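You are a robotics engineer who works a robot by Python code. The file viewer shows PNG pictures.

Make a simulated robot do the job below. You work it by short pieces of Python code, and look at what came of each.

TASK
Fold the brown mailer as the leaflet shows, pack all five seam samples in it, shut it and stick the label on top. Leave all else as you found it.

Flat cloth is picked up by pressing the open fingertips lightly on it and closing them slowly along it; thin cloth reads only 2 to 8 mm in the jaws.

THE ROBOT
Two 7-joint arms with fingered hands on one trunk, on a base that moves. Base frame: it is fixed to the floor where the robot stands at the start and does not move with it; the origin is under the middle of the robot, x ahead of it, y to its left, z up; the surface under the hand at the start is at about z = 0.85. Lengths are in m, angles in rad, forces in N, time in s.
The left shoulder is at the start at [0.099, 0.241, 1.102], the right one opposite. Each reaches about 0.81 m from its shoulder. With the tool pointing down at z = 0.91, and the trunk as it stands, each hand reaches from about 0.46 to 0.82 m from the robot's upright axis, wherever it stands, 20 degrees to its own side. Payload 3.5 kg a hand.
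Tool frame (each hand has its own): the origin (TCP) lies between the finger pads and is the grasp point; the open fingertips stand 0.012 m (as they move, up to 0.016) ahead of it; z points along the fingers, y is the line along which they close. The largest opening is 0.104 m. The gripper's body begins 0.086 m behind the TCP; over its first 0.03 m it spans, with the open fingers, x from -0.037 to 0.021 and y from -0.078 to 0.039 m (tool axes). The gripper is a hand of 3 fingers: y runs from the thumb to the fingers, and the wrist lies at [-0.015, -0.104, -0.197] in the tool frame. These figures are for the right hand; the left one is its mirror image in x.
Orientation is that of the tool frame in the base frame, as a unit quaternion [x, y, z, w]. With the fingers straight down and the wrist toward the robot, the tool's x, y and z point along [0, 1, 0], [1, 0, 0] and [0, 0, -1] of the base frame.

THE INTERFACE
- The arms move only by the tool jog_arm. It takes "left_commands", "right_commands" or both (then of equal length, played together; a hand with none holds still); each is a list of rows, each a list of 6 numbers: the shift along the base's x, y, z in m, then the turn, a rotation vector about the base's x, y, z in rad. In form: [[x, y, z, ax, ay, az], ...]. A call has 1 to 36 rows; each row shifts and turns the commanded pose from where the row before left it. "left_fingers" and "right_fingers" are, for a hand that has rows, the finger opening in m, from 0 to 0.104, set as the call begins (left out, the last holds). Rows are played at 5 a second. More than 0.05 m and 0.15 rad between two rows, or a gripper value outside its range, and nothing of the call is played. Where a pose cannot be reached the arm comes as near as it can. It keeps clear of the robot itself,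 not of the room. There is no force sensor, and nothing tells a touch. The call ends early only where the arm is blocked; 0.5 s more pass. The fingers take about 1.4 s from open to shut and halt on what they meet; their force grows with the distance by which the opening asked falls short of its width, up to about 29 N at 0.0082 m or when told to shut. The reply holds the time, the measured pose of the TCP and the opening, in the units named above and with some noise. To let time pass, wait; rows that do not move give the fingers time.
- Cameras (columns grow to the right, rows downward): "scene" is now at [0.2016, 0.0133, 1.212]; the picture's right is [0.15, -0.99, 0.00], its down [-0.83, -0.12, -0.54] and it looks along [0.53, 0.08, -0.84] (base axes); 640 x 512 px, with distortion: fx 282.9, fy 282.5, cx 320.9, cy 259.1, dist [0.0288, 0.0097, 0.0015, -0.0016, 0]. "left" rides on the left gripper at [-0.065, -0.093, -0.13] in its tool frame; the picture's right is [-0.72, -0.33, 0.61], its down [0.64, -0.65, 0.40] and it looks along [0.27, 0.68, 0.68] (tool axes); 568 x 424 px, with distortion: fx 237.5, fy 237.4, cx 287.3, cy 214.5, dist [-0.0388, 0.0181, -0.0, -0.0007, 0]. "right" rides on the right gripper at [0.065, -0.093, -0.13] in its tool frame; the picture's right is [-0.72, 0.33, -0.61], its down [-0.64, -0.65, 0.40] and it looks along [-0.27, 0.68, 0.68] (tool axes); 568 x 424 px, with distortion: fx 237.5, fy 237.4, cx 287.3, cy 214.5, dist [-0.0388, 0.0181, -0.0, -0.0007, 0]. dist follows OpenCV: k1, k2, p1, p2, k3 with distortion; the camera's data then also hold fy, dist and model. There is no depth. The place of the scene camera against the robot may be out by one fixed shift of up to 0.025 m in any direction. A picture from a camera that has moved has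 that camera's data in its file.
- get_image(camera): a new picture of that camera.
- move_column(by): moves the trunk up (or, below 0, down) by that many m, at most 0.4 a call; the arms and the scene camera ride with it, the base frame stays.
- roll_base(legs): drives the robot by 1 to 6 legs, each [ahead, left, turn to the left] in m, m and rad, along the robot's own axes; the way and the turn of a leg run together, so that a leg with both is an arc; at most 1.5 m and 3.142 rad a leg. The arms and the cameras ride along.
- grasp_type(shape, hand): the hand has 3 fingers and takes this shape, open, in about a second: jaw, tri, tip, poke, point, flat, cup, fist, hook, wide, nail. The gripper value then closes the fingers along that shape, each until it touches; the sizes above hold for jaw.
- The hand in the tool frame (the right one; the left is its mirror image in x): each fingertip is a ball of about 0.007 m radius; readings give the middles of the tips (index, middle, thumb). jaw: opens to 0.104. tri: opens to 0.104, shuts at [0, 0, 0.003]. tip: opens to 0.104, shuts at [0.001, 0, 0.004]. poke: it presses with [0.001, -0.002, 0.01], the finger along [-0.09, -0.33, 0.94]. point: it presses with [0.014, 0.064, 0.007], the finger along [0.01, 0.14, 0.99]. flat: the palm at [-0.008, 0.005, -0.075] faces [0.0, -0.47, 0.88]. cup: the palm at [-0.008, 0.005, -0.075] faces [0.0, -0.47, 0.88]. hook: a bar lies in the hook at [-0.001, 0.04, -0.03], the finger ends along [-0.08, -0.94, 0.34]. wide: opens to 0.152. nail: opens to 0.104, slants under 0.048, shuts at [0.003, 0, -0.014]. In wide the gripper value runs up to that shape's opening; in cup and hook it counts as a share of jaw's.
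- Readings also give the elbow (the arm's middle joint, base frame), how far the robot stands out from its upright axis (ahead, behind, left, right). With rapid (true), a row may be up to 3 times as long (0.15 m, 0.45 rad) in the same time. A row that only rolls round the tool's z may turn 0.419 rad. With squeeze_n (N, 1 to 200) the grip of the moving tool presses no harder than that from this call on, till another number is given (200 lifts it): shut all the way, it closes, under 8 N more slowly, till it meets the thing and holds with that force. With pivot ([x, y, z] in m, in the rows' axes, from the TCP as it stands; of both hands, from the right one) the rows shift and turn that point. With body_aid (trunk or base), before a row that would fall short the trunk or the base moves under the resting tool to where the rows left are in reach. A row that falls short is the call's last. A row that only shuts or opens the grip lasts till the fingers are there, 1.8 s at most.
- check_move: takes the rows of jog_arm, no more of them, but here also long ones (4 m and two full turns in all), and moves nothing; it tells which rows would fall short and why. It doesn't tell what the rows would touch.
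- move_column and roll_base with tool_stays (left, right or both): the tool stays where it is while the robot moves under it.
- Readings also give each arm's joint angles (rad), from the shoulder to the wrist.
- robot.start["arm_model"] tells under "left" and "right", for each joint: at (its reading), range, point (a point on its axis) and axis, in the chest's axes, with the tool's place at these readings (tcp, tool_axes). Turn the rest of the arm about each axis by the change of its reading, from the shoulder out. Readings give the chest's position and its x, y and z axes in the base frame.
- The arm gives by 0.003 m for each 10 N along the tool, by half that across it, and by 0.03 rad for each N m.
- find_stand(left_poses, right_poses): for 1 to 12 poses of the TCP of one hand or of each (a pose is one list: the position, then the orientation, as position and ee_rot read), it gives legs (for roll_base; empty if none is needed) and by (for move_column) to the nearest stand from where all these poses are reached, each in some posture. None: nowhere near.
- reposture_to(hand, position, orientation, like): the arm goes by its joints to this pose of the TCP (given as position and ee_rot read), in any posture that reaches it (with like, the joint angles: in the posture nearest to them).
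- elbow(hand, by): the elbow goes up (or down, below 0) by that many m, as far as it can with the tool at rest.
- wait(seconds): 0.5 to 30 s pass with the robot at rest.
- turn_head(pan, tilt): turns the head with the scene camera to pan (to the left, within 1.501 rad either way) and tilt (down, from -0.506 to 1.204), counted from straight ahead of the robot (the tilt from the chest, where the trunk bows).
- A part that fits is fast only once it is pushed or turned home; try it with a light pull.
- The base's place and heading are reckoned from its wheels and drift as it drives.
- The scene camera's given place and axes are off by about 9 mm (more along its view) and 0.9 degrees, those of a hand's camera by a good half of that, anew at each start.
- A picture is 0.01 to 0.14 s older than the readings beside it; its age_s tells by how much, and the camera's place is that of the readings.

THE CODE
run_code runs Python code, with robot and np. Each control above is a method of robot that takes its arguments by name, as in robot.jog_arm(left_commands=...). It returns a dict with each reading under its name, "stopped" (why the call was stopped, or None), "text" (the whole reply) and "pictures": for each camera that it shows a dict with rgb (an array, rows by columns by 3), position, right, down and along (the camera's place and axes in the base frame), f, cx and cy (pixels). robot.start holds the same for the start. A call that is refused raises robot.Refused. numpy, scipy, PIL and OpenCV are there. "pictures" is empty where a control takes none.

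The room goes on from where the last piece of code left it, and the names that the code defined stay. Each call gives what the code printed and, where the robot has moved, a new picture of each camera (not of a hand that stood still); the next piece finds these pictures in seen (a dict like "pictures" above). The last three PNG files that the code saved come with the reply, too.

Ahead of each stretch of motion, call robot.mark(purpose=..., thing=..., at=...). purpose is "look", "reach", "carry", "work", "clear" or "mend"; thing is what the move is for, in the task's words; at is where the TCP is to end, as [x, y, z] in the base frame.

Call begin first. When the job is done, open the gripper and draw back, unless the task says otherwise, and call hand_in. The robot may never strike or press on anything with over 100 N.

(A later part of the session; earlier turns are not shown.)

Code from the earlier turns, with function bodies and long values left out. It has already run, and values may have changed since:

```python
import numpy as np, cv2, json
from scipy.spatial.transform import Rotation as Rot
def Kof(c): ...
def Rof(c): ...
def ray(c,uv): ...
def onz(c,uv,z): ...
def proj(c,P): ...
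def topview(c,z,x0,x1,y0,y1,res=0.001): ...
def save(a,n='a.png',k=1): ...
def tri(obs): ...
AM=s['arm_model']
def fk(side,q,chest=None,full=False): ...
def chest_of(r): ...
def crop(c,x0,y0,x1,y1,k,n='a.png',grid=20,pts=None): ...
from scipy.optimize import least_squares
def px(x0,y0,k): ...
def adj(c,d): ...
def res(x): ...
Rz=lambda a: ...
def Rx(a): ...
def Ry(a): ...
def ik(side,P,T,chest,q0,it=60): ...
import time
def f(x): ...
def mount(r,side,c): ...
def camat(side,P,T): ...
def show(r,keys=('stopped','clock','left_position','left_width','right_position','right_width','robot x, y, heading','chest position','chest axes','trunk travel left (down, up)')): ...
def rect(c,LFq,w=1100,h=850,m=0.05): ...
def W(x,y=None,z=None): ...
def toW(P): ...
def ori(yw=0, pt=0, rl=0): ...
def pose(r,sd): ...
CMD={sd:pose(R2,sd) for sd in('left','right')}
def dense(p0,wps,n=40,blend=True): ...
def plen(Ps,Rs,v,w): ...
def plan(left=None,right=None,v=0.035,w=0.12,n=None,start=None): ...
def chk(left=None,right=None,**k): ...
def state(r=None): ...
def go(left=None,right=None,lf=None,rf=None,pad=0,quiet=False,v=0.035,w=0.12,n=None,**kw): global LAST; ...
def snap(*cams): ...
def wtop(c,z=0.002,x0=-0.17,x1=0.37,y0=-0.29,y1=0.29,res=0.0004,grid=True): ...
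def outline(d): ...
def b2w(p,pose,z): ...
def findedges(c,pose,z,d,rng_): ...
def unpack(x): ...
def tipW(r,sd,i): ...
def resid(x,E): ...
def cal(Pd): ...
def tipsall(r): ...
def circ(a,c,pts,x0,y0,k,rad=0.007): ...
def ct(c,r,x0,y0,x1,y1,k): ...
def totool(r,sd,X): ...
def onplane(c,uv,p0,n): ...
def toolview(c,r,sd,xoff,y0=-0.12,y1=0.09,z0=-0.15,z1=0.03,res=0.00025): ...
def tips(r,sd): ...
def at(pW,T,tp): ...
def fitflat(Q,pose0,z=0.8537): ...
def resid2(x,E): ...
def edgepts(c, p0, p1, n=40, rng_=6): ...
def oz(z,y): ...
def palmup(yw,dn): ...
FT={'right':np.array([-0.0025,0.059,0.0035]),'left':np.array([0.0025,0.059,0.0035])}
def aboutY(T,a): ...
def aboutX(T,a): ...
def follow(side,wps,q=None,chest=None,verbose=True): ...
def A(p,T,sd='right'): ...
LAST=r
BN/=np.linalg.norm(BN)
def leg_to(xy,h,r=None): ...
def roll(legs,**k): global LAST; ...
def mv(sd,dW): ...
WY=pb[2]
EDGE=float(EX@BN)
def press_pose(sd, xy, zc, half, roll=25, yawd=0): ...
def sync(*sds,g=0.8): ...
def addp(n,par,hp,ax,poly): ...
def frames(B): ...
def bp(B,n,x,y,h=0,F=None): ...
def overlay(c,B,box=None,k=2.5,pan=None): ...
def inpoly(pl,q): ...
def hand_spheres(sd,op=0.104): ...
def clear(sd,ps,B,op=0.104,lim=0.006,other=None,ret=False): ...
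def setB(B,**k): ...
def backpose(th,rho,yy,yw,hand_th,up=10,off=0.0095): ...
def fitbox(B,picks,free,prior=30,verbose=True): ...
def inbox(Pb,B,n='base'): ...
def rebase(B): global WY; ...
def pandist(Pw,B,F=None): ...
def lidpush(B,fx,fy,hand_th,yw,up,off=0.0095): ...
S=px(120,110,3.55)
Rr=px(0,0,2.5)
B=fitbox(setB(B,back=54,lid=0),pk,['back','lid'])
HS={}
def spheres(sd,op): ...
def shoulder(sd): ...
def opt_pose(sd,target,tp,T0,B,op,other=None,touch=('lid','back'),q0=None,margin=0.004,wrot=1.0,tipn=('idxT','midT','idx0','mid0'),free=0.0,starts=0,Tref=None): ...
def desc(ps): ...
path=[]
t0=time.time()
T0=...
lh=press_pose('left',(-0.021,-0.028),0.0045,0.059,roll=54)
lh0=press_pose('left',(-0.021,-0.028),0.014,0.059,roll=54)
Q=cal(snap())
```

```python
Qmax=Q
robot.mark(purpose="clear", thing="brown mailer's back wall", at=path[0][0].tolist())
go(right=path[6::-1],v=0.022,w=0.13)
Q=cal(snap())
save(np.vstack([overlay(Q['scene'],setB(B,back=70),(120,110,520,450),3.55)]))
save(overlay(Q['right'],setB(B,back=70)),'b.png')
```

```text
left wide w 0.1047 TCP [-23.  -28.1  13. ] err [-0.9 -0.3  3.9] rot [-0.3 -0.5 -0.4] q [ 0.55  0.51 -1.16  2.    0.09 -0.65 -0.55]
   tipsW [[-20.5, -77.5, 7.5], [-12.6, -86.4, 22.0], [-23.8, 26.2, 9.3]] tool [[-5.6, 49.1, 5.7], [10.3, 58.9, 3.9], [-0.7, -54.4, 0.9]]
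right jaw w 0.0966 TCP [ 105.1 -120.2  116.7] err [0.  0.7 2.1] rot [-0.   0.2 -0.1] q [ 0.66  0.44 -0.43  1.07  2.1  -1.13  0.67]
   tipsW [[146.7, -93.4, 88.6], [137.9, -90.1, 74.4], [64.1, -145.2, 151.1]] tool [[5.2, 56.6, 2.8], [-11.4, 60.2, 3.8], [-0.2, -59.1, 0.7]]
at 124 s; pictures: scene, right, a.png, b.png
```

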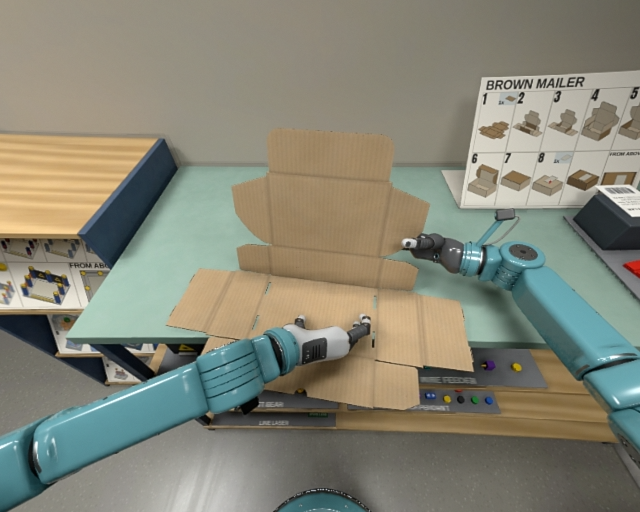

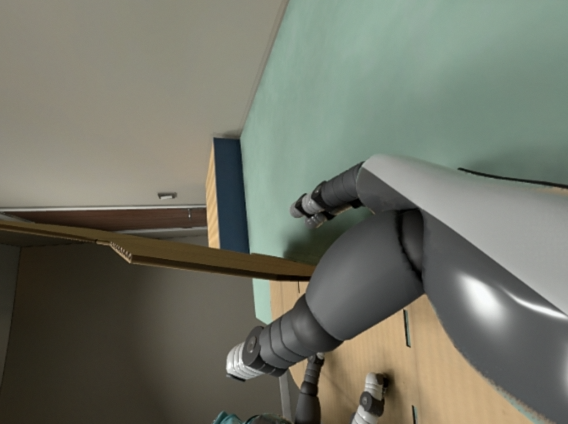

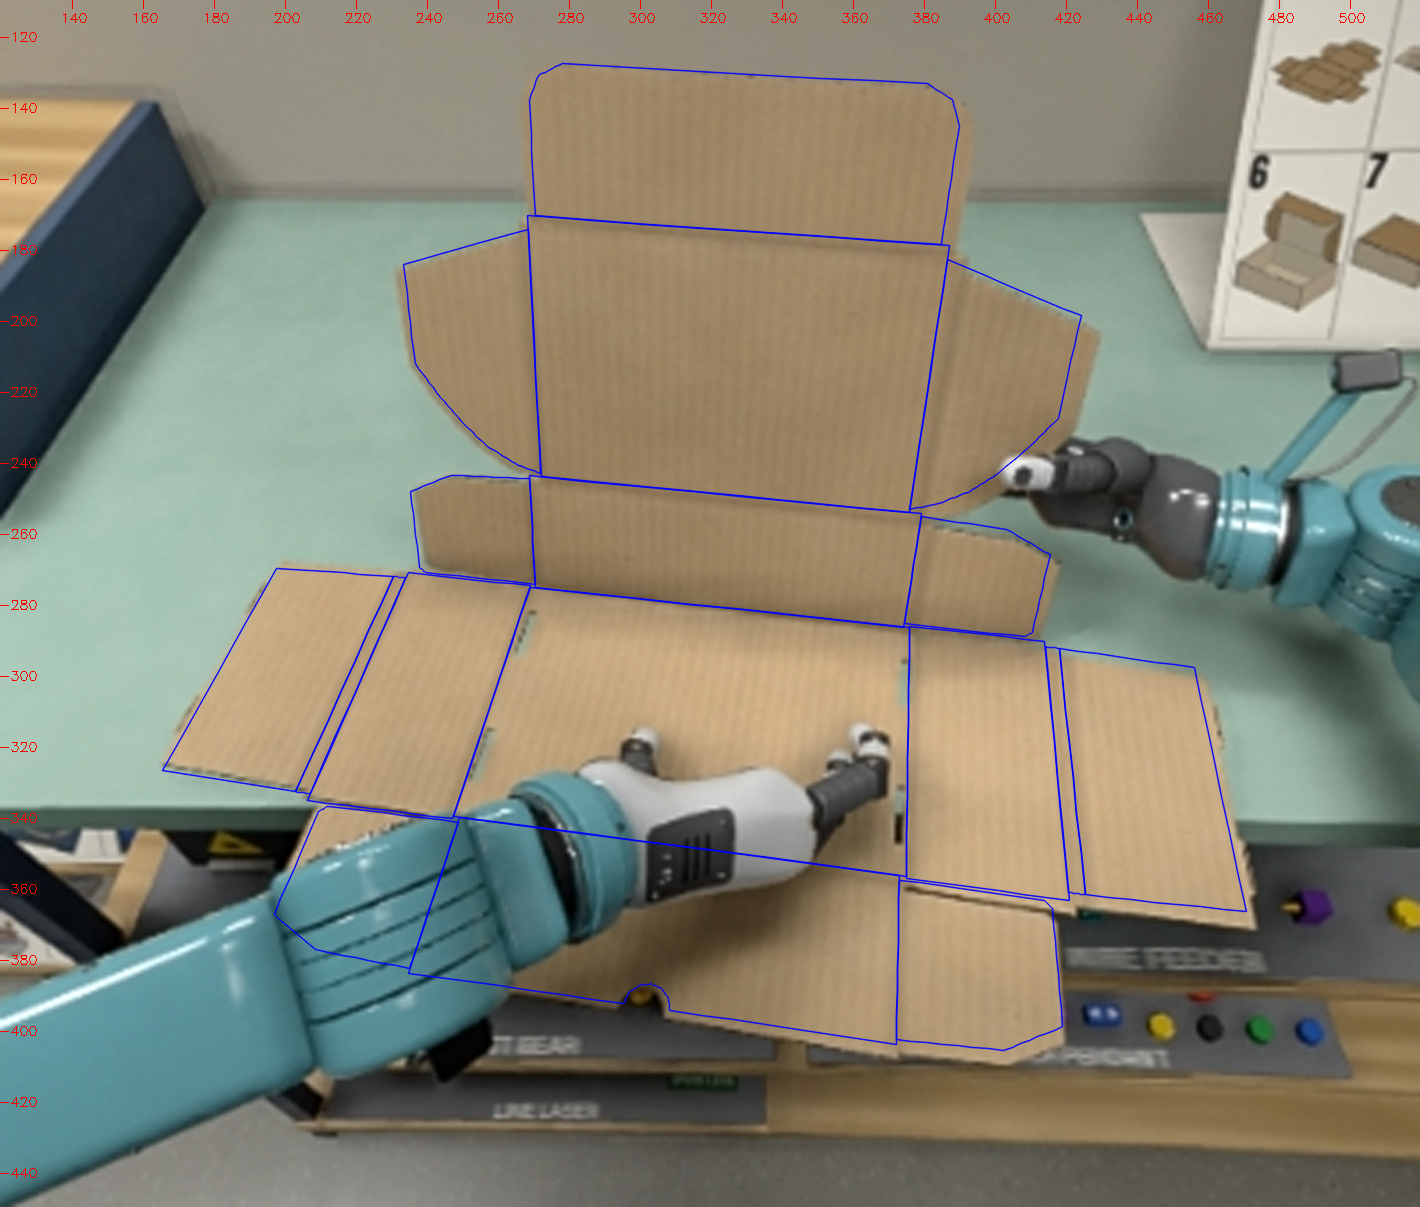

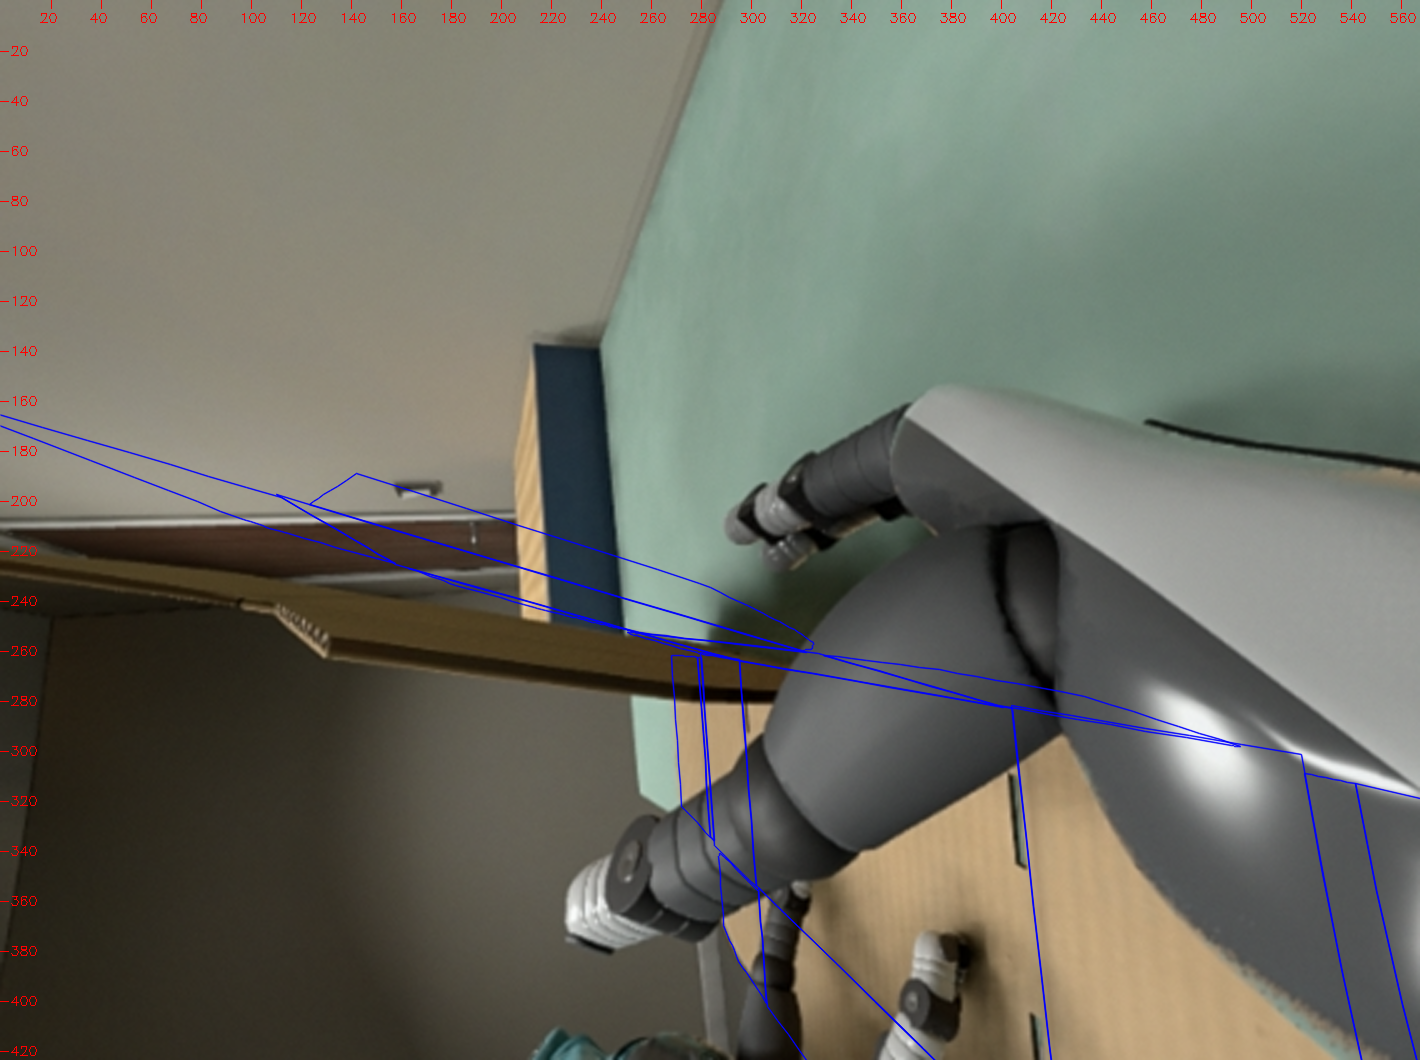

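```python
cs=Q['scene']; cr=Q['right']
pk=[(cs,'base',40,-110,S(905,681)),(cs,'base',-40,-110,S(899,814)),(cs,'base',-40,110,S(481,755)),(cs,'innerR',-70,-278,S(1256,928)),(cs,'innerL',-70,278,S(164,764)),(cs,'innerL',70,278,S(283,561)),(cs,'front',-153,-113,S(896,1057)),
 (cs,'wingR',271,-174.7,S(1101,333)),(cs,'wingL',271,174.7,S(395,268)),(cs,'lid',301,-106,S(968,257)),(cs,'earBL',135,186.5,S(411,491)),(cs,'earBR',135,-186.5,S(1061,562)),(cs,'lid',153,-106,S(920,519)),
 (cr,'wingR',271,-174.7,Rr(328,655)),(cr,'lid',301,-106,Rr(240,607))]
B=fitbox(setB(B,back=73,lid=0),pk,['x','y','yaw','back','lid','wingR'])
print(clear('right',pose(LAST,'right'),B))
S3=px(120,200,3.55); c2=Qmax['scene']; c3=Qmax['right']
Bb=fitbox(setB(B,back=140,lid=0),[(c2,'wingL',271,174.7,S3(261,354)),(c2,'wingR',271,-174.7,S3(1101,449)),(c2,'earBL',135,186.5,S3(384,246)),(c2,'earBL',80,186.5,S3(428,227)),(c2,'lid',153,106,S3(492,297)),(c3,'wingR',271,-174.7,Rr(428,575)),(c3,'lid',301,-106,Rr(143,187)),(c3,'earBL',135,186.5,Rr(567,335))],['back','lid','earBL','wingR'])
```

```text
{'x': -1.9, 'y': -2.0, 'yaw': -1.1, 'back': 71.9, 'lid': 5.6, 'wingR': 0.9} res [[-0.7, 0.8], [-0.6, 0.1], [2.0, 0.2], [-1.3, -0.2], [0.9, 0.2], [0.2, 1.0], [-0.6, -0.8], [-0.7, 1.4], [1.2, 1.7], [-1.6, 2.1], [1.5, 0.1], [-0.7, 0.8], [-1.0, 0.4], [-9.6, -3.7], [-1.5, -1.8]]
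[]
{'back': 140.9, 'lid': 1.4, 'earBL': -10.9, 'wingR': -3.8} res [[2.1, 1.0], [-0.7, 3.3], [1.1, 1.8], [-0.0, 2.0], [5.6, 1.2], [-10.3, -30.5], [-10.4, -8.8], [2.5, -2.4]]
at 124 s; pictures: none, as the robot has not moved
```

```python
B=rebase(setB(B,wingR=0,lid=4.5))
print('robot in W',toW(np.r_[LAST['robot x, y, heading'][:2],0])[:2],np.degrees(LAST['robot x, y, heading'][2]-WY),'edge x at y=-.2,0,.2',[round(float(-(W(0,y,0)@BN-EDGE)),3) for y in(-.2,0,.2)])
lh=press_pose('left',(0.012,0.015),0.0045,0.059,roll=-3); lh0=press_pose('left',(0.012,0.015),0.016,0.059,roll=-3)
print(clear('left',lh,setB(B,front=138)))
T0=palmup(68,-8); fpath=[]
for th,fx,fy in((-6,-136,-40),(20,-137,-38),(45,-138,-36),(70,-139,-35),(95,-139,-35),(118,-139,-35),(138,-139,-35)):
    Bk=setB(B,front=th); ps,c=opt_pose('right',bp(Bk,'front',fx,fy,-10),FT['right'],T0,Bk,0.104,other=(lh,0.104),touch=('front',),free=0.003)
    print(th,round(c,2),desc(ps),round(np.degrees(Rot.from_matrix(ps[1]@T0.T).magnitude())),clear('right',ps,Bk,lim=0.003,other=(lh,0.104))); T0=ps[1]; fpath.append(ps)
tr=[mv('right',[0.0,-0.115,0.005]),at([0.0,-0.235,0.075],palmup(82,-15),FT['right']),at([-0.13,-0.21,0.04],palmup(76,-8),FT['right']),at([-0.185,-0.14,-0.005],palmup(72,-8),FT['right']),at([-0.172,-0.085,-0.02],fpath[0][1],FT['right'])]
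def pathclear(sd,wps,B,op=0.104,other=None,n=5,lim=0.006,start=None):
    Ps,Rs=dense(start or CMD[sd],wps,n)
    for i,(P,T) in enumerate(zip(Ps,Rs.as_matrix())):
        o=clear(sd,(P,T),B,op,lim,other)
        if o: print(round(i/n,1),o)
pathclear('right',tr+fpath[:1],B)
follow('right',tr+fpath); chk(right=tr+fpath,v=0.06,w=0.2); chk(left=[lh0,lh])
```

```text
robot in W [-0.4584 -0.0791] 8.56967430576798 edge x at y=-.2,0,.2 [-0.026, -0.054, -0.083]
[('base', 'midT', -5.4), ('bench', 'midT', -3.2)]
-6 0.07 ('P', [-149.0, -63.0, 38.0], 'z', [0.53, 0.75, 0.4], 'y', [0.25, 0.32, -0.92]) 21 [('front', 'midT', 0.7)]
20 0.0 ('P', [-149.0, -62.0, 66.0], 'z', [0.55, 0.73, 0.4], 'y', [0.21, 0.34, -0.92]) 3 [('front', 'idxT', -1.0)]
45 0.05 ('P', [-133.0, -67.0, 89.0], 'z', [0.73, 0.58, 0.36], 'y', [0.08, 0.45, -0.89]) 17 [('front', 'idxT', -1.1)]
70 0.05 ('P', [-114.0, -69.0, 106.0], 'z', [0.88, 0.35, 0.31], 'y', [0.09, 0.53, -0.84]) 17 [('front', 'idxT', -1.1)]
95 0.03 ('P', [-90.0, -67.0, 115.0], 'z', [0.97, 0.16, 0.2], 'y', [0.1, 0.49, -0.86]) 14 [('front', 'idxT', -1.1)]
118 0.02 ('P', [-66.0, -62.0, 115.0], 'z', [0.99, 0.03, 0.14], 'y', [0.12, 0.41, -0.91]) 10 [('front', 'idxT', -1.0)]
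138 0.01 ('P', [-46.0, -57.0, 106.0], 'z', [0.99, -0.03, 0.12], 'y', [0.12, 0.33, -0.94]) 6 [('front', 'idxT', -1.0)]
[ 0.68  0.6  -0.34  0.9   2.2  -1.38  0.57] 0.0 elbow [-0.18 -0.44  0.17] wrist [ 0.09 -0.45  0.1 ]
[ 0.1   1.16 -0.3   1.8   2.32 -0.93  1.63] 0.0 elbow [-0.3  -0.57  0.24] wrist [-0.05 -0.47  0.18]
[-0.93  1.38  0.22  2.32  2.3  -0.33  1.52] 0.0 elbow [-0.35 -0.6   0.32] wrist [-0.2  -0.42  0.17]
[ 0.27  1.33 -1.36  2.39  2.29  0.2   1.36] 0.0002 elbow [-0.3  -0.58  0.27] wrist [-0.27 -0.35  0.13]
[-0.1   0.92 -1.17  2.15  1.52  0.49  1.86] 0.0 elbow [-0.36 -0.53  0.17] wrist [-0.33 -0.28  0.05]
[ 0.01  0.78 -1.15  2.12  1.88  0.42  1.54] 0.0 elbow [-0.35 -0.5   0.14] wrist [-0.29 -0.24  0.05]
[ 0.05  0.81 -1.19  2.23  2.05  0.48  1.43] 0.0001 elbow [-0.34 -0.5   0.15] wrist [-0.29 -0.23  0.08]
[ 0.04  0.77 -1.16  2.34  2.25  0.61  1.47] 0.0002 elbow [-0.34 -0.49  0.14] wrist [-0.29 -0.22  0.11]
[-0.01  0.6  -1.12  2.38  2.28  0.85  1.49] 0.0002 elbow [-0.36 -0.45  0.11] wrist [-0.3  -0.18  0.14]
[ 0.02  0.37 -1.09  2.38  2.36  1.14  1.36] 0.0 elbow [-0.37 -0.39  0.08] wrist [-0.29 -0.14  0.17]
[ 0.07  0.2  -1.05  2.29  2.36  1.33  1.26] 0.0001 elbow [-0.36 -0.34  0.07] wrist [-0.27 -0.1   0.19]
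[ 0.12  0.11 -1.03  2.19  2.35  1.4   1.22] 0.0 elbow [-0.35 -0.31  0.07] wrist [-0.25 -0.07  0.19]
right hand would fall short: row 18, 19, 20, 21 (row 18: the arm would meet the robot's body; short by 0.016 m and 0.175 rad; the last pose is in reach with the trunk moved by 0.05 m; with body_aid the robot looks for a place from which the rows are in reach)
right fingertips at the last pose, as now bent (base frame): [[0.444, 0.153, 0.903], [0.454, 0.166, 0.906], [0.413, 0.134, 1.013]]
every row is in reach
left fingertips at the last pose, as now bent (base frame): [[0.491, 0.134, 0.854], [0.501, 0.117, 0.854], [0.547, 0.221, 0.858]]
at 127 s; pictures: scene
```

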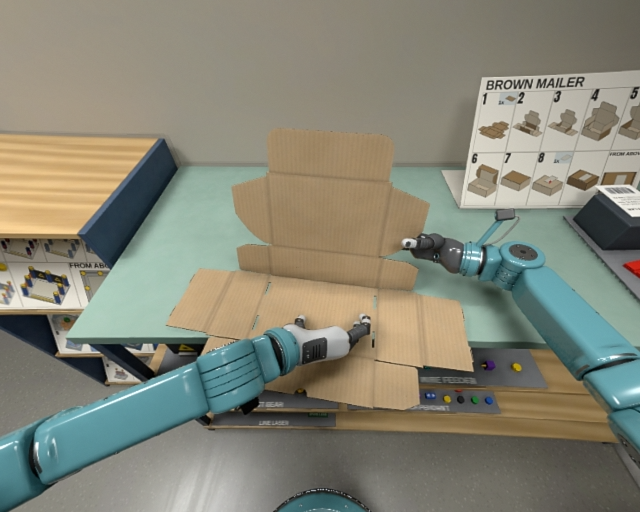

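```python
def opt_pose(sd,target,tp,T0,B,op,other=None,touch=('lid','back'),margin=0.004,wrot=1.0,tipn=('idxT','midT','idx0','mid0'),free=0.0,starts=0,Tref=None,body=0.27,extra=None,far=0.555):
    nm,Cn,rs=spheres(sd,op); F=frames(B); istip=np.array([n in tipn for n in nm]); sh_=shoulder(sd); wr=np.array([0.015 if sd=='left' else -0.015,-0.104,-0.197]); cm=Cn[nm.index('cam')]
    rxy=np.array(LAST['robot x, y, heading'][:2])
    if other is not None:
        n2,C2,r2=spheres('left' if sd=='right' else 'right',other[1]); P2_=toW(other[0][0]+C2@other[0][1].T)
    Tref=T0 if Tref is None else Tref
    def mk(v):
        T=Rot.from_rotvec(v[:3]).as_matrix()@T0; return (W(np.array(target)+v[3:]*free)-T@tp,T)
    def f(v):
        P,T=mk(v); Pw=toW(P+Cn@T.T); dd=pandist(Pw,B,F); r=[wrot*Rot.from_matrix(T@Tref.T).as_rotvec(),v[3:]]
        for n,d_ in dd.items():
            m=np.where(istip&(n in touch),-0.001,margin); r.append([np.sqrt((np.clip(m-(d_-rs),0,None)**2).sum()+1e-14)/0.002])
        if other is not None: r.append([np.sqrt((np.clip(0.015-((np.linalg.norm(Pw[:,None]-P2_,axis=2)-r2).min(1)-rs),0,None)**2).sum()+1e-14)/0.003])
        wp=P+T@wr; L_=np.linalg.norm(wp-sh_); r.append([max(0,L_-far)/0.005,max(0,0.27-L_)/0.005,max(0,body-np.linalg.norm(wp[:2]-rxy))/0.005,max(0,body-0.06-np.linalg.norm((P+T@cm)[:2]-rxy))/0.005])
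        if extra: r.append(extra(P,T))
        return np.concatenate(r)
    best=None; rg=np.random.default_rng(1)
    for k in range(starts+1):
        so=least_squares(f,np.r_[rg.normal(0,0.6,3) if k else np.zeros(3),0,0,0],max_nfev=40)
        if best is None or so.cost<best.cost: best=so
    return mk(best.x),best.cost
lh=press_pose('left',(0.012,0.012),0.0045,0.059,roll=0); lh0=press_pose('left',(0.012,0.012),0.016,0.059,roll=0)
T0=palmup(66,-12); fpath=[]
for th,fx,fy in((-6,-137,-46),(20,-138,-44),(45,-139,-42),(70,-139,-42),(95,-139,-42),(118,-139,-42),(138,-139,-42)):
    Bk=setB(B,front=th); ps,c=opt_pose('right',bp(Bk,'front',fx,fy,-10),FT['right'],T0,Bk,0.104,other=(lh,0.104),touch=('front',),free=0.003,body=0.26)
    print(th,round(c,2),desc(ps),round(np.degrees(Rot.from_matrix(ps[1]@T0.T).magnitude())),clear('right',ps,Bk,lim=0.003,other=(lh,0.104))); T0=ps[1]; fpath.append(ps)
tr=[mv('right',[0.0,-0.115,0.005]),at([0.0,-0.225,0.075],palmup(85,-10),FT['right']),at([-0.12,-0.20,0.04],palmup(84,-6),FT['right']),at([-0.178,-0.13,0.0],palmup(80,-10),FT['right']),at([-0.168,-0.085,-0.021],fpath[0][1],FT['right'])]
pathclear('right',tr+fpath[:1],B)
follow('right',tr+fpath); chk(right=tr+fpath,v=0.05,w=0.15)
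```

```text
-6 0.03 ('P', [-144.0, -73.0, 38.0], 'z', [0.42, 0.81, 0.41], 'y', [0.16, 0.39, -0.91]) 13 [('front', 'midT', -0.1)]
20 0.0 ('P', [-145.0, -71.0, 66.0], 'z', [0.44, 0.8, 0.41], 'y', [0.13, 0.4, -0.91]) 2 [('front', 'idxT', -1.0)]
45 0.06 ('P', [-125.0, -76.0, 88.0], 'z', [0.64, 0.68, 0.36], 'y', [-0.05, 0.51, -0.86]) 19 [('front', 'idxT', -1.1)]
70 0.07 ('P', [-100.0, -84.0, 99.0], 'z', [0.83, 0.5, 0.26], 'y', [-0.16, 0.65, -0.74]) 20 [('front', 'idxT', -1.1)]
95 0.1 ('P', [-73.0, -93.0, 95.0], 'z', [0.95, 0.29, 0.11], 'y', [-0.19, 0.82, -0.54]) 22 [('front', 'idxT', -1.1)]
118 0.11 ('P', [-43.0, -97.0, 81.0], 'z', [0.95, 0.21, -0.21], 'y', [-0.27, 0.9, -0.33]) 23 [('front', 'idxT', -1.1)]
138 0.07 ('P', [-24.0, -96.0, 73.0], 'z', [0.86, 0.06, -0.51], 'y', [-0.28, 0.89, -0.36]) 20 [('front', 'idxT', -1.1)]
3.6 [('earFR', 'idx1', 3.9)]
3.8 [('earFR', 'idx0', 3.3)]
[ 0.68  0.6  -0.34  0.9   2.2  -1.38  0.57] 0.0 elbow [-0.18 -0.44  0.17] wrist [ 0.09 -0.45  0.1 ]
[ 0.25  1.17 -0.4   1.83  2.21 -0.95  1.75] 0.0001 elbow [-0.28 -0.57  0.25] wrist [-0.03 -0.45  0.2 ]
[-0.31  1.46 -0.31  2.25  2.28 -0.44  1.59] 0.0 elbow [-0.31 -0.6   0.32] wrist [-0.16 -0.41  0.18]
[-0.15  1.22 -0.75  2.32  1.58 -0.2   2.04] 0.0002 elbow [-0.33 -0.58  0.25] wrist [-0.23 -0.35  0.13]
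[-0.55  0.61 -0.41  2.11  1.98 -0.32  1.29] 0.0002 elbow [-0.47 -0.48  0.16] wrist [-0.29 -0.3   0.04]
[-0.21  0.72 -0.76  2.09  1.82 -0.04  1.6 ] 0.0001 elbow [-0.39 -0.49  0.14] wrist [-0.26 -0.27  0.05]
[ 0.02  0.89 -1.05  2.21  2.01  0.2   1.56] 0.0001 elbow [-0.34 -0.52  0.16] wrist [-0.26 -0.26  0.08]
[ 0.12  0.91 -1.12  2.32  2.32  0.36  1.62] 0.0 elbow [-0.32 -0.52  0.17] wrist [-0.26 -0.25  0.11]
[ 0.11  0.86 -1.06  2.38  2.49  0.49  1.76] 0.0002 elbow [-0.32 -0.51  0.16] wrist [-0.25 -0.24  0.13]
[ 0.06  0.77 -0.95  2.38  2.61  0.57  1.97] 0.0001 elbow [-0.33 -0.49  0.14] wrist [-0.24 -0.23  0.14]
[ 0.52  0.89 -1.24  2.38  2.86  0.74  2.46] 0.0001 elbow [-0.24 -0.5   0.18] wrist [-0.2  -0.23  0.17]
[ 1.15  0.84 -1.88  2.35  2.86  0.95  3.  ] 0.0478 elbow [-0.15 -0.48  0.25] wrist [-0.19 -0.21  0.18]
right hand would fall short: row 30, 31 (row 30: joint 5, 7 at its end (1 is at the shoulder); short by 0.009 m and 0.157 rad; another posture of the arm reaches the last pose; with body_aid the robot looks for a place from which the rows are in reach)
right fingertips at the last pose, as now bent (base frame): [[0.439, 0.151, 0.899], [0.451, 0.156, 0.911], [0.413, 0.048, 0.946]]
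at 129 s; pictures: scene
```

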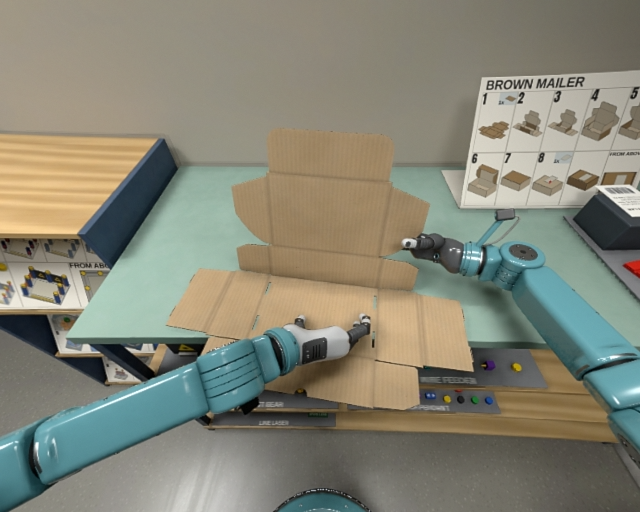

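```python
T0=ori(62,62); fpath=[]
for th,fx,fy,off,Tr in((-8,-141,-44,-13,ori(62,64)),(15,-140,-42,-11,ori(60,55)),(40,-139,-42,-10,ori(56,42)),(65,-139,-42,-10,ori(50,30)),(90,-139,-42,-10,ori(45,20)),(115,-139,-42,-10,ori(42,14)),(138,-139,-42,-10,ori(42,12))):
    Bk=setB(B,front=th); ps,c=opt_pose('right',bp(Bk,'front',fx,fy,off),FT['right'],Tr,Bk,0.104,other=(lh,0.104),touch=('front',),free=0.003,body=0.26,tipn=('idxT','midT','idx0','mid0','idx1','mid1'),margin=0.003)
    print(th,round(c,2),desc(ps),round(np.degrees(Rot.from_matrix(ps[1]@T0.T).magnitude())),clear('right',ps,Bk,lim=0.003,other=(lh,0.104))); T0=ps[1]; fpath.append(ps)
tr=[mv('right',[0.0,-0.115,0.01]),(W(-0.03,-0.25,0.13),oz([0.1,0.85,-0.5],[1,0,0.2])),(W(-0.16,-0.20,0.07),ori(55,40,20)),at([-0.182,-0.10,0.01],ori(62,58),FT['right']),at([-0.17,-0.08,-0.024],fpath[0][1],FT['right'])]
pathclear('right',tr+fpath[:1],B)
follow('right',tr+fpath); chk(right=tr+fpath,v=0.05,w=0.15)
```

```text
-8 0.17 ('P', [-136.0, -56.0, -78.0], 'z', [0.66, 0.75, -0.06], 'y', [-0.12, 0.18, 0.98]) 29 [('front', 'mid1', -1.2)]
15 5.74 ('P', [-161.0, -90.0, -23.0], 'z', [0.38, 0.43, -0.82], 'y', [0.26, 0.8, 0.54]) 52 [('front', 'mid0', -6.1)]
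40 5.38 ('P', [-141.0, -100.0, 31.0], 'z', [-0.01, 0.14, -0.99], 'y', [0.1, 0.99, 0.14]) 33 [('front', 'mid0', -6.0)]
65 1.14 ('P', [-120.0, -64.0, -1.0], 'z', [0.71, 0.65, -0.26], 'y', [0.02, 0.35, 0.94]) 73 [('front', 'midT', -1.8)]
90 0.7 ('P', [-88.0, -87.0, 27.0], 'z', [0.9, 0.32, -0.3], 'y', [-0.06, 0.77, 0.63]) 35 [('front', 'midT', -1.3)]
115 0.3 ('P', [-82.0, -90.0, 38.0], 'z', [0.67, 0.16, -0.73], 'y', [0.32, 0.82, 0.47]) 30 [('front', 'midT', -1.3)]
138 0.02 ('P', [-84.0, -75.0, 42.0], 'z', [0.27, -0.0, -0.96], 'y', [0.77, 0.6, 0.21]) 36 [('front', 'midT', -1.0)]
[ 0.68  0.6  -0.34  0.92  2.2  -1.38  0.59] 0.0 elbow [-0.18 -0.44  0.17] wrist [ 0.09 -0.45  0.11]
[-0.48  1.    0.19  2.25  1.54 -0.31  0.41] 0.0001 elbow [-0.39 -0.57  0.23] wrist [-0.15 -0.43  0.2 ]
[-0.57  0.61  0.2   2.26  1.92 -0.87 -1.14] 0.0001 elbow [-0.47 -0.5   0.17] wrist [-0.21 -0.41  0.14]
[-0.59  0.09  0.05  1.82  2.06 -1.08 -2.14] 0.0 elbow [-0.53 -0.36  0.12] wrist [-0.29 -0.33 -0.02]
[-0.14 -0.09  0.11  0.88  2.31 -1.7  -2.92] 0.0001 elbow [-0.41 -0.29  0.07] wrist [-0.27 -0.27 -0.17]
[-0.04 -0.14  0.09  0.81  2.29 -1.64 -2.94] 0.0001 elbow [-0.39 -0.27  0.07] wrist [-0.24 -0.23 -0.17]
[-0.51  0.2  -0.2   2.21  1.08 -0.71 -1.36] 0.0002 elbow [-0.5  -0.38  0.11] wrist [-0.25 -0.26  0.09]
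[ 0.06  0.22 -0.27  2.3   0.84 -1.63 -0.68] 0.0 elbow [-0.34 -0.36  0.08] wrist [-0.13 -0.23  0.21]
[-0.4  -0.13 -0.02  1.65  2.2  -1.07 -2.63] 0.0002 elbow [-0.49 -0.28  0.1 ] wrist [-0.25 -0.24 -0.04]
[-0.5  -0.16 -0.05  1.99  1.84 -0.76 -2.82] 0.0 elbow [-0.52 -0.28  0.11] wrist [-0.25 -0.24  0.03]
[-0.5  -0.36 -0.1   2.34  0.66 -0.86 -1.63] 0.0001 elbow [-0.52 -0.22  0.13] wrist [-0.24 -0.22  0.14]
[-0.3  -0.4  -0.38  2.38 -0.25 -1.21 -0.59] 0.0 elbow [-0.47 -0.19  0.11] wrist [-0.21 -0.15  0.21]
Traceback (most recent call last):
  File "code70", line 8, in <module>
    follow('right',tr+fpath); chk(right=tr+fpath,v=0.05,w=0.15)
                              ~~~^^^^^^^^^^^^^^^^^^^^^^^^^^^^^^
  File "code12", line 41, in chk
    o=plan(left,right,**k); r=robot.check_move(**{sd+'_commands':o[sd][0].tolist() for sd in o}); print(r['text']); return r
                              ~~~~~~~~~~~~~~~~^^^^^^^^^^^^^^^^^^^^^^^^^^^^^^^^^^^^^^^^^^^^^^^^^^
Refused: the rows must be a list of 1 to 36 entries
at 129 s; pictures: none, as the robot has not moved
```

```python
def contact(sd,T,B,pn,fx,fy,op=0.104,tp=None,side=-1,pans=None,pen=0.0,dirn=None):
    # fingertip reference over the flat point (fx,fy) of panel pn, slid in along the normal till some part of the hand touches
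    tp=FT[sd] if tp is None else tp; F=frames(B); nm,Cn,rs=spheres(sd,op); nrm=F[pn][0][:,2]*side if dirn is None else np.array(dirn,float); p0=bp(B,pn,fx,fy,0,F); s_=0.05
    for _ in range(60):
        P=W(p0+s_*nrm)-T@tp; dd=pandist(toW(P+Cn@T.T),B,F); m=min((dd[n]-rs).min() for n in (pans or [pn]))
        if m<1e-4 or s_<-0.02: break
        s_-=max(m*0.9,1e-4)
    return (W(p0+(s_-pen)*nrm)-T@tp,T)
def chk(left=None,right=None,**k):
    k.setdefault('v',0.05); k.setdefault('w',0.15); o=plan(left,right,**k)
    if len(next(iter(o.values()))[0])>36: o=plan(left,right,n=36)
    r=robot.check_move(**{sd+'_commands':o[sd][0].tolist() for sd in o}); print(r['text'].split('\n')[0] if 'every row' in r['text'] else r['text']); return r
fpath=[]
for th,fx,fy,yw,dn in((-6,-137,-46,68,-18),(20,-138,-45,67,-14),(45,-139,-44,66,-6),(70,-139,-43,65,2),(95,-139,-42,65,8),(118,-139,-42,66,12),(138,-139,-42,68,14)):
    Bk=setB(B,front=th); ps=contact('right',palmup(yw,dn),Bk,'front',fx,fy); fpath.append(ps)
    print(th,desc(ps),clear('right',ps,Bk,lim=0.004,other=(lh,0.104)))
tr=[mv('right',[0.0,-0.115,0.005]),at([0.0,-0.225,0.07],palmup(85,-14),FT['right']),at([-0.12,-0.195,0.04],palmup(84,-12),FT['right']),at([-0.183,-0.13,0.005],palmup(78,-14),FT['right']),at([-0.168,-0.085,-0.02],fpath[0][1],FT['right'])]
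pathclear('right',tr+fpath[:1],B)
follow('right',tr+fpath); chk(right=tr+fpath)
```

```text
-6 ('P', [-141.0, -67.0, 36.0], 'z', [0.36, 0.88, 0.31], 'y', [0.12, 0.29, -0.95]) [('front', 'idx2', 0.0), ('earFR', 'palm0', -1.3)]
20 ('P', [-143.0, -62.0, 69.0], 'z', [0.38, 0.89, 0.24], 'y', [0.09, 0.22, -0.97]) [('front', 'idxT', 0.1), ('earFR', 'idx2', 0.9)]
45 ('P', [-132.0, -54.0, 95.0], 'z', [0.4, 0.91, 0.1], 'y', [0.04, 0.1, -0.99]) [('front', 'idxT', 0.0)]
70 ('P', [-111.0, -45.0, 115.0], 'z', [0.42, 0.91, -0.03], 'y', [-0.01, -0.03, -1.0]) [('front', 'idxT', 0.0)]
95 ('P', [-83.0, -39.0, 125.0], 'z', [0.42, 0.9, -0.14], 'y', [-0.06, -0.13, -0.99]) [('front', 'idxT', 0.0)]
118 ('P', [-55.0, -35.0, 124.0], 'z', [0.4, 0.89, -0.21], 'y', [-0.08, -0.19, -0.98]) [('front', 'idxT', 0.0)]
138 ('P', [-32.0, -33.0, 113.0], 'z', [0.36, 0.9, -0.24], 'y', [-0.09, -0.22, -0.97]) [('front', 'idxT', 0.0)]
6.0 [('earFR', 'palm0', 0.9)]
[ 0.68  0.6  -0.34  0.9   2.2  -1.38  0.57] 0.0 elbow [-0.18 -0.44  0.17] wrist [ 0.09 -0.45  0.1 ]
[ 0.2   1.13 -0.37  1.77  2.27 -0.98  1.65] 0.0 elbow [-0.29 -0.56  0.24] wrist [-0.03 -0.46  0.18]
[-0.41  1.31 -0.19  2.18  2.33 -0.56  1.47] 0.0 elbow [-0.34 -0.59  0.29] wrist [-0.16 -0.42  0.16]
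[-0.33  1.17 -0.6   2.3   1.96 -0.2   1.6 ] 0.0 elbow [-0.36 -0.58  0.24] wrist [-0.24 -0.36  0.12]
[-0.07  1.01 -1.    2.21  1.83  0.11  1.67] 0.0002 elbow [-0.35 -0.55  0.19] wrist [-0.27 -0.3   0.07]
[ 0.32  0.94 -1.33  2.15  2.21  0.25  1.42] 0.0002 elbow [-0.28 -0.52  0.18] wrist [-0.24 -0.27  0.07]
[ 0.58  0.99 -1.57  2.33  2.56  0.47  1.2 ] 0.0 elbow [-0.24 -0.52  0.2 ] wrist [-0.24 -0.26  0.12]
[ 1.06  0.92 -1.91  2.47  2.86  0.75  1.2 ] 0.0002 elbow [-0.17 -0.5   0.25] wrist [-0.23 -0.24  0.18]
[ 1.89  0.46 -2.57  2.51  2.86  0.93  1.95] 0.0029 elbow [-0.07 -0.38  0.41] wrist [-0.21 -0.22  0.22]
[ 1.97  0.48 -2.57  2.42  2.86  0.73  2.01] 0.0289 elbow [-0.08 -0.39  0.43] wrist [-0.17 -0.21  0.23]
[ 2.04  0.47 -2.57  2.29  2.86  0.5   2.08] 0.0392 elbow [-0.08 -0.38  0.45] wrist [-0.12 -0.2   0.24]
[ 2.05  0.44 -2.57  2.17  2.86  0.34  2.1 ] 0.039 elbow [-0.08 -0.38  0.45] wrist [-0.09 -0.2   0.24]
every row is in reach
at 132 s; pictures: scene
```

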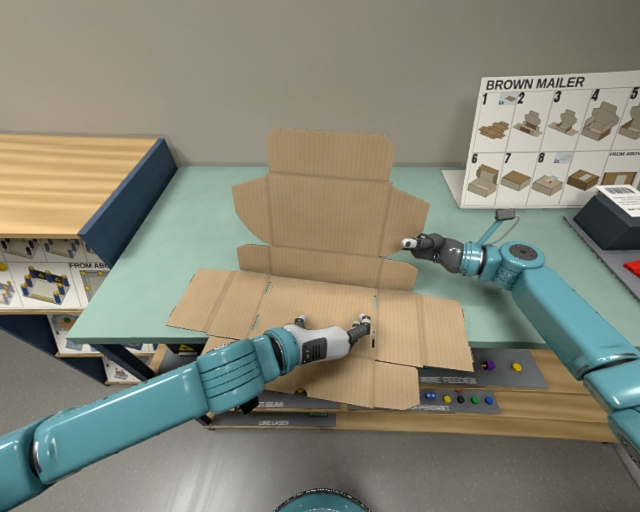

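```python
fpath[0]=contact('right',palmup(62,-24),setB(B,front=-5),'front',-138,-46); fpath[1]=contact('right',palmup(64,-18),setB(B,front=20),'front',-138,-45)
tr[-1]=at([-0.17,-0.085,-0.02],fpath[0][1],FT['right']); tr[-2]=at([-0.186,-0.13,0.005],palmup(74,-18),FT['right'])
pathclear('right',tr+fpath[:1],B); print(clear('right',fpath[1],setB(B,front=20)))
rr=chk(right=tr+fpath)
assert 'every row' in rr['text']
robot.mark(purpose="reach", thing="brown mailer's front wall", at=fpath[0][0].tolist())
go(left=[mv('left',[0.004,0.005,0.012]),lh0],right=tr[:2],v=0.035,quiet=True)
go(left=lh,right=tr[2:3],v=0.035,quiet=True)
go(right=tr[3:]+fpath[:1],v=0.03)
robot.mark(purpose="work", thing="brown mailer's front wall", at=fpath[-1][0].tolist())
go(right=fpath[1:4],v=0.012,w=0.08)
Q=cal(snap())
save(np.vstack([overlay(Q['scene'],setB(B,front=70),(120,110,520,450),3.55)]))
```

```text
[('front', 'idxT', 0.0)]
every row is in reach
left wide w 0.1044 TCP [15.5 13.4 12.5] err [0.4 1.2 4.4] rot [-0.9 -0.6  0.1] q [ 1.08  0.35 -1.16  1.35  1.49 -1.14 -0.9 ]
   tipsW [[13.0, -45.0, 9.9], [29.7, -46.2, 10.0], [12.2, 73.9, 11.0]] tool [[-5.7, 58.1, 3.6], [10.9, 60.2, 3.7], [0.0, -60.6, 0.4]]
right jaw w 0.0966 TCP [-147.2  -69.2   41.6] err [0.3 2.  2. ] rot [-0.2  0.2 -0.1] q [-0.16  0.76 -0.85  2.13  2.1   0.08  1.3 ]
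   tipsW [[-130.7, -49.3, -9.1], [-144.2, -39.4, -12.0], [-158.2, -89.6, 96.0]] tool [[5.2, 56.6, 2.8], [-11.4, 60.2, 3.8], [-0.2, -59.1, 0.7]]
left wide w 0.0955 TCP [16.9 11.7 16.3] err [ 1.8 -0.5  8.2] rot [-0.7 -0.8  0.3] q [ 1.09  0.36 -1.16  1.36  1.48 -1.15 -0.88]
   tipsW [[14.5, -46.7, 13.5], [31.2, -49.1, 13.6], [13.2, 70.0, 14.3]] tool [[-5.7, 58.1, 3.6], [10.8, 61.4, 3.8], [-0.4, -58.5, 1.1]]
right jaw w 0.0949 TCP [-120.   -48.2  106.3] err [-8.8 -2.9 -8.6] rot [ 3.1 -1.1  0.3] q [ 1.63  0.68 -2.38  2.52  2.87  0.91  1.64]
   tipsW [[-114.1, -47.5, 47.1], [-128.5, -38.7, 46.3], [-120.1, -48.9, 165.4]] tool [[5.4, 59.2, 1.8], [-11.4, 60.2, 3.8], [-0.2, -59.1, 0.7]]
at 147 s; pictures: scene, right, left, a.png
```

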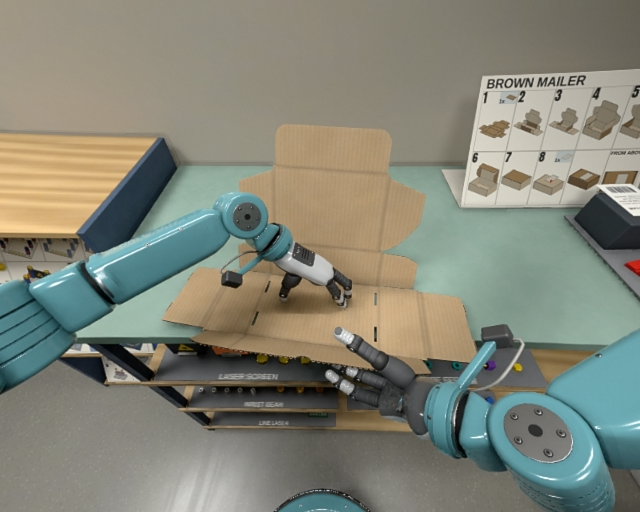

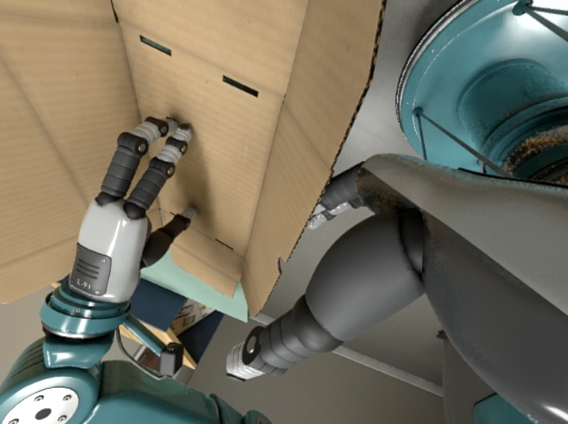

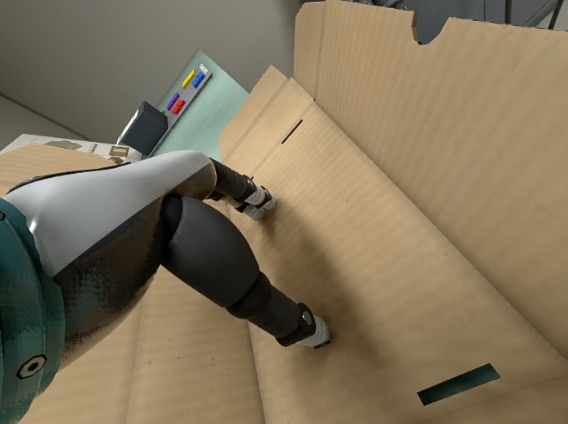

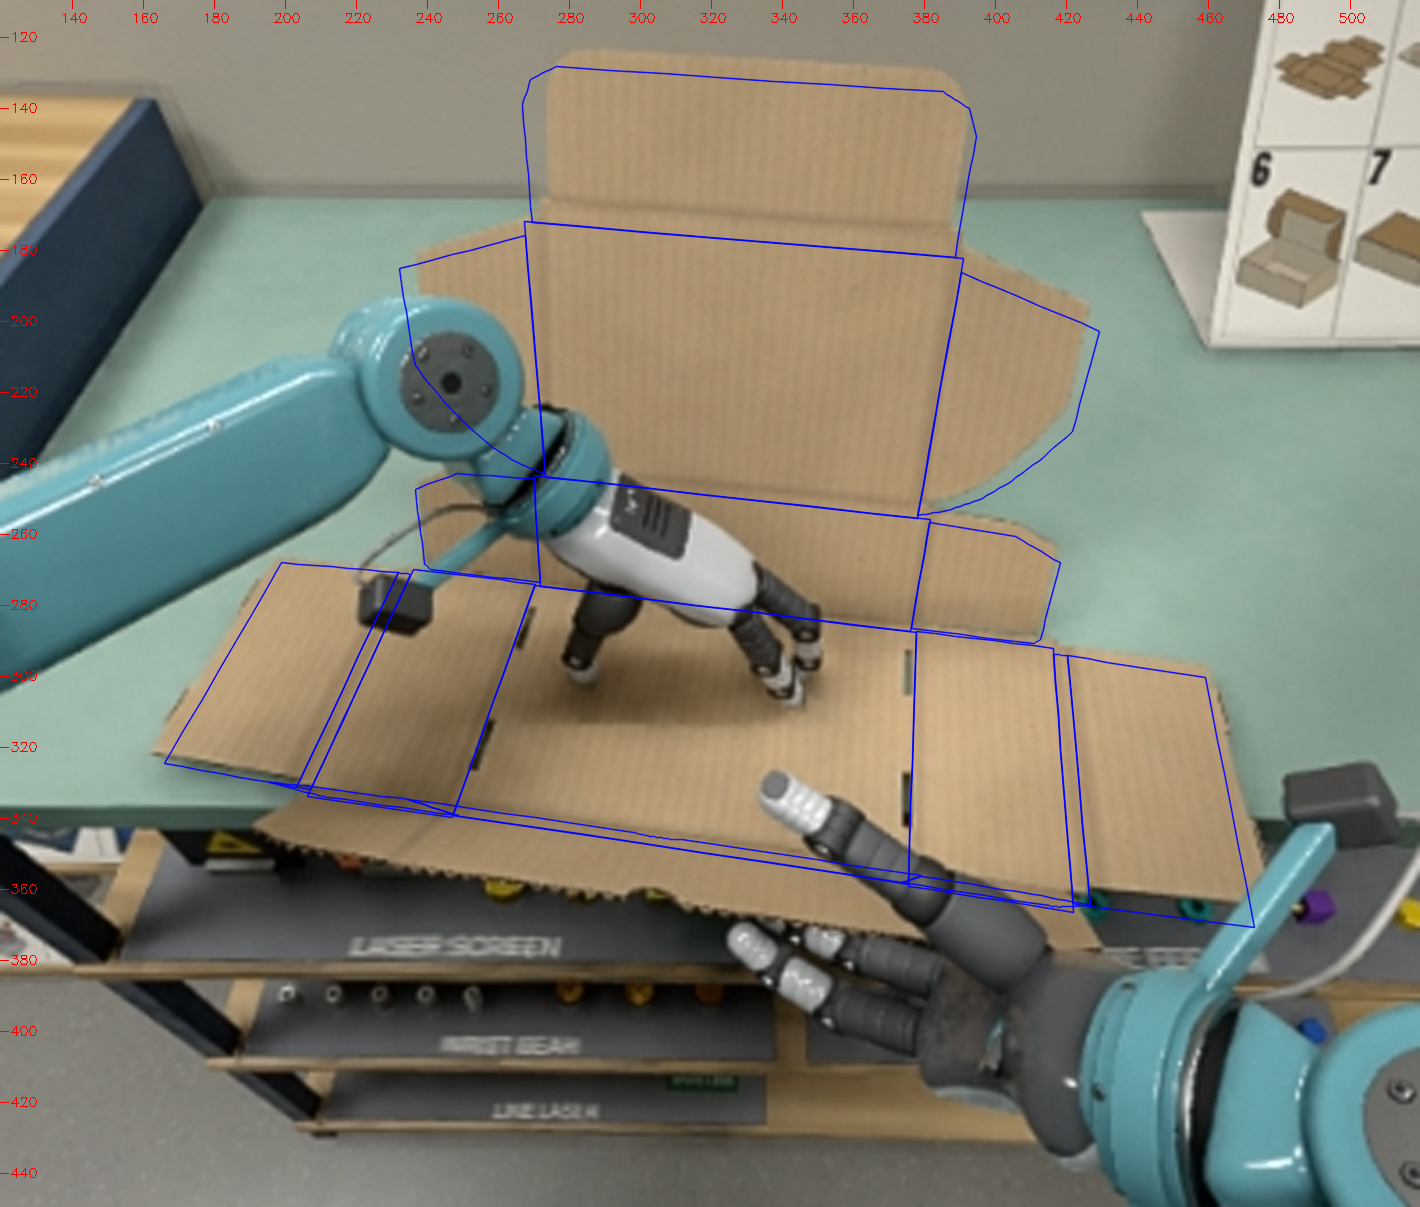

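```python
print(LAST['text'][:1500])
def postures(sd,ps,n=40,seed=0):
    rg=np.random.default_rng(seed); lo,hi=np.array(AM[sd]['range']).T; chs=chest_of(LAST); out=[]
    for i in range(n):
        q,e=ik(sd,ps[0],ps[1],chs,rg.uniform(lo*0.8+hi*0.2,lo*0.2+hi*0.8),40)
        if e<5e-4: out.append((toW(fk(sd,q,chs,True)[2][3]),q,np.minimum(q-lo,hi-q).min()))
    out.sort(key=lambda o:(o[1][5]>0,o[0][2])); return out
for ps in (pose(LAST,'right'),fpath[4],fpath[6]):
    print('--')
    for e,q,m in postures('right',ps)[::2]: print(e.round(2),q.round(2),round(m,2))
```

```text
clock: 144.7
left_position: [0.5184, 0.1687, 0.8673]
left_ee_rot: [0.967, -0.255, 0.004, 0.009]
left_width: 0.0955
left_shape: wide
left_fingertips: [[-0.0057, 0.0581, 0.0036], [0.0108, 0.0614, 0.0038], [-0.0004, -0.0585, 0.0011]]
left_joint angles: [1.094, 0.358, -1.161, 1.365, 1.482, -1.15, -0.883]
left_elbow: [0.4858, 0.5178, 1.0684]
right_position: [0.3709, 0.1925, 0.9573]
right_ee_rot: [-0.612, 0.338, -0.342, 0.628]
right_width: 0.0949
right_shape: jaw
right_fingertips: [[0.0054, 0.0592, 0.0018], [-0.0114, 0.0602, 0.0038], [-0.0002, -0.0591, 0.0007]]
right_joint angles: [1.634, 0.677, -2.382, 2.52, 2.868, 0.908, 1.642]
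right_elbow: [0.1786, -0.1494, 1.1862]
right hand out of reach, approached as far as the arm can: row 8 (row 8: joint 4, 5 at its end (1 is at the shoulder); short by 0.007 m and 0.035 rad)
right joints allow a turn about the tool's z of: [2.094, 0.0]
trunk travel left (down, up): [-0.319, 0.435]
robot x, y, heading: [0.0698, 0.3499, -0.423]
stands out: [0.557, 0.24, 0.397, 0.488]
chest position: [0.109, 0.3358, 1.2222]
chest axes: [[0.9052, -0.4094, -0.1138], [0.4121, 0.9111, 0.0], [0.1037, -0.0469, 0.9935]]
head pan, tilt: [0.0, 0.848]
--
--
[-0.36 -0.29  0.07] [ 0.05 -0.02 -0.35  2.47  0.41 -1.74  2.7 ] 0.04
[-0.31 -0.36  0.08] [ 0.17  0.25 -0.5   2.47  0.51 -1.6   2.99] 0.02
[-0.39 -0.22  0.08] [-0.03 -0.28 -0.24  2.47  0.27 -1.84  2.42] 0.04
[-0.13 -0.47  0.28] [ 1.27  0.81 -1.67  2.47  0.51 -0.98 -2.27] 0.04
[-0.11 -0.46  0.32] [ 1.5   0.78 -1.9   2.47  0.44 -0.9  -2.08] 0.04
[-0.36 -0.28  0.07] [ 0.04 -0.04 -0.34  2.47 -2.75  1.75 -0.46] 0.04
[-0.39 -0.22  0.08] [-0.03 -0.27 -0.24  2.47 -2.86  1.83 -0.71] 0.0
[-0.39 -0.22  0.08] [-0.03 -0.27 -0.24  2.47 -2.86  1.83 -0.71] 0.0
[-0.26 -0.41  0.1 ] [ 0.34  0.48 -0.68  2.47 -2.57  1.45  0.09] 0.04
[-0.22 -0.45  0.15] [ 0.54  0.65 -0.9   2.47 -2.54  1.3   0.31] 0.04
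[-0.17 -0.47  0.2 ] [ 0.85  0.78 -1.23  2.47 -2.56  1.14  0.57] 0.04
--
[-0.31 -0.23  0.08] [ 0.22 -0.19 -0.22  2.25  0.34 -1.9   2.5 ] 0.11
[-0.25 -0.36  0.1 ] [ 0.41  0.29 -0.53  2.25  0.66 -1.63  2.99] 0.01
[-0.33 -0.18  0.1 ] [ 0.18 -0.4  -0.11  2.25  0.17 -1.96  2.27] 0.0
[-0.13 -0.46  0.25] [ 1.12  0.76 -1.36  2.25  0.86 -1.05 -2.69] 0.26
[-0.08 -0.37  0.46] [ 2.1   0.43 -2.48  2.25  0.33 -0.45 -1.54] 0.09
[-0.32 -0.22  0.08] [ 0.21 -0.26 -0.19  2.25 -2.85  1.92 -0.71] 0.01
[-0.32 -0.21  0.08] [ 0.2  -0.27 -0.18  2.25 -2.86  1.93 -0.73] 0.0
[-0.23 -0.37  0.1 ] [ 0.45  0.35 -0.58  2.25 -2.45  1.58 -0.09] 0.26
[-0.21 -0.41  0.13] [ 0.56  0.49 -0.73  2.25 -2.38  1.45  0.05] 0.26
[-0.17 -0.44  0.18] [ 0.77  0.65 -0.98  2.25 -2.32  1.27  0.23] 0.26
[-0.15 -0.45  0.22] [ 0.98  0.73 -1.2   2.25 -2.29  1.13  0.36] 0.26
[-0.09 -0.45  0.35] [ 1.67  0.72 -1.97  2.25 -2.36  0.72  0.84] 0.26
at 147 s; pictures: none, as the robot has not moved
```

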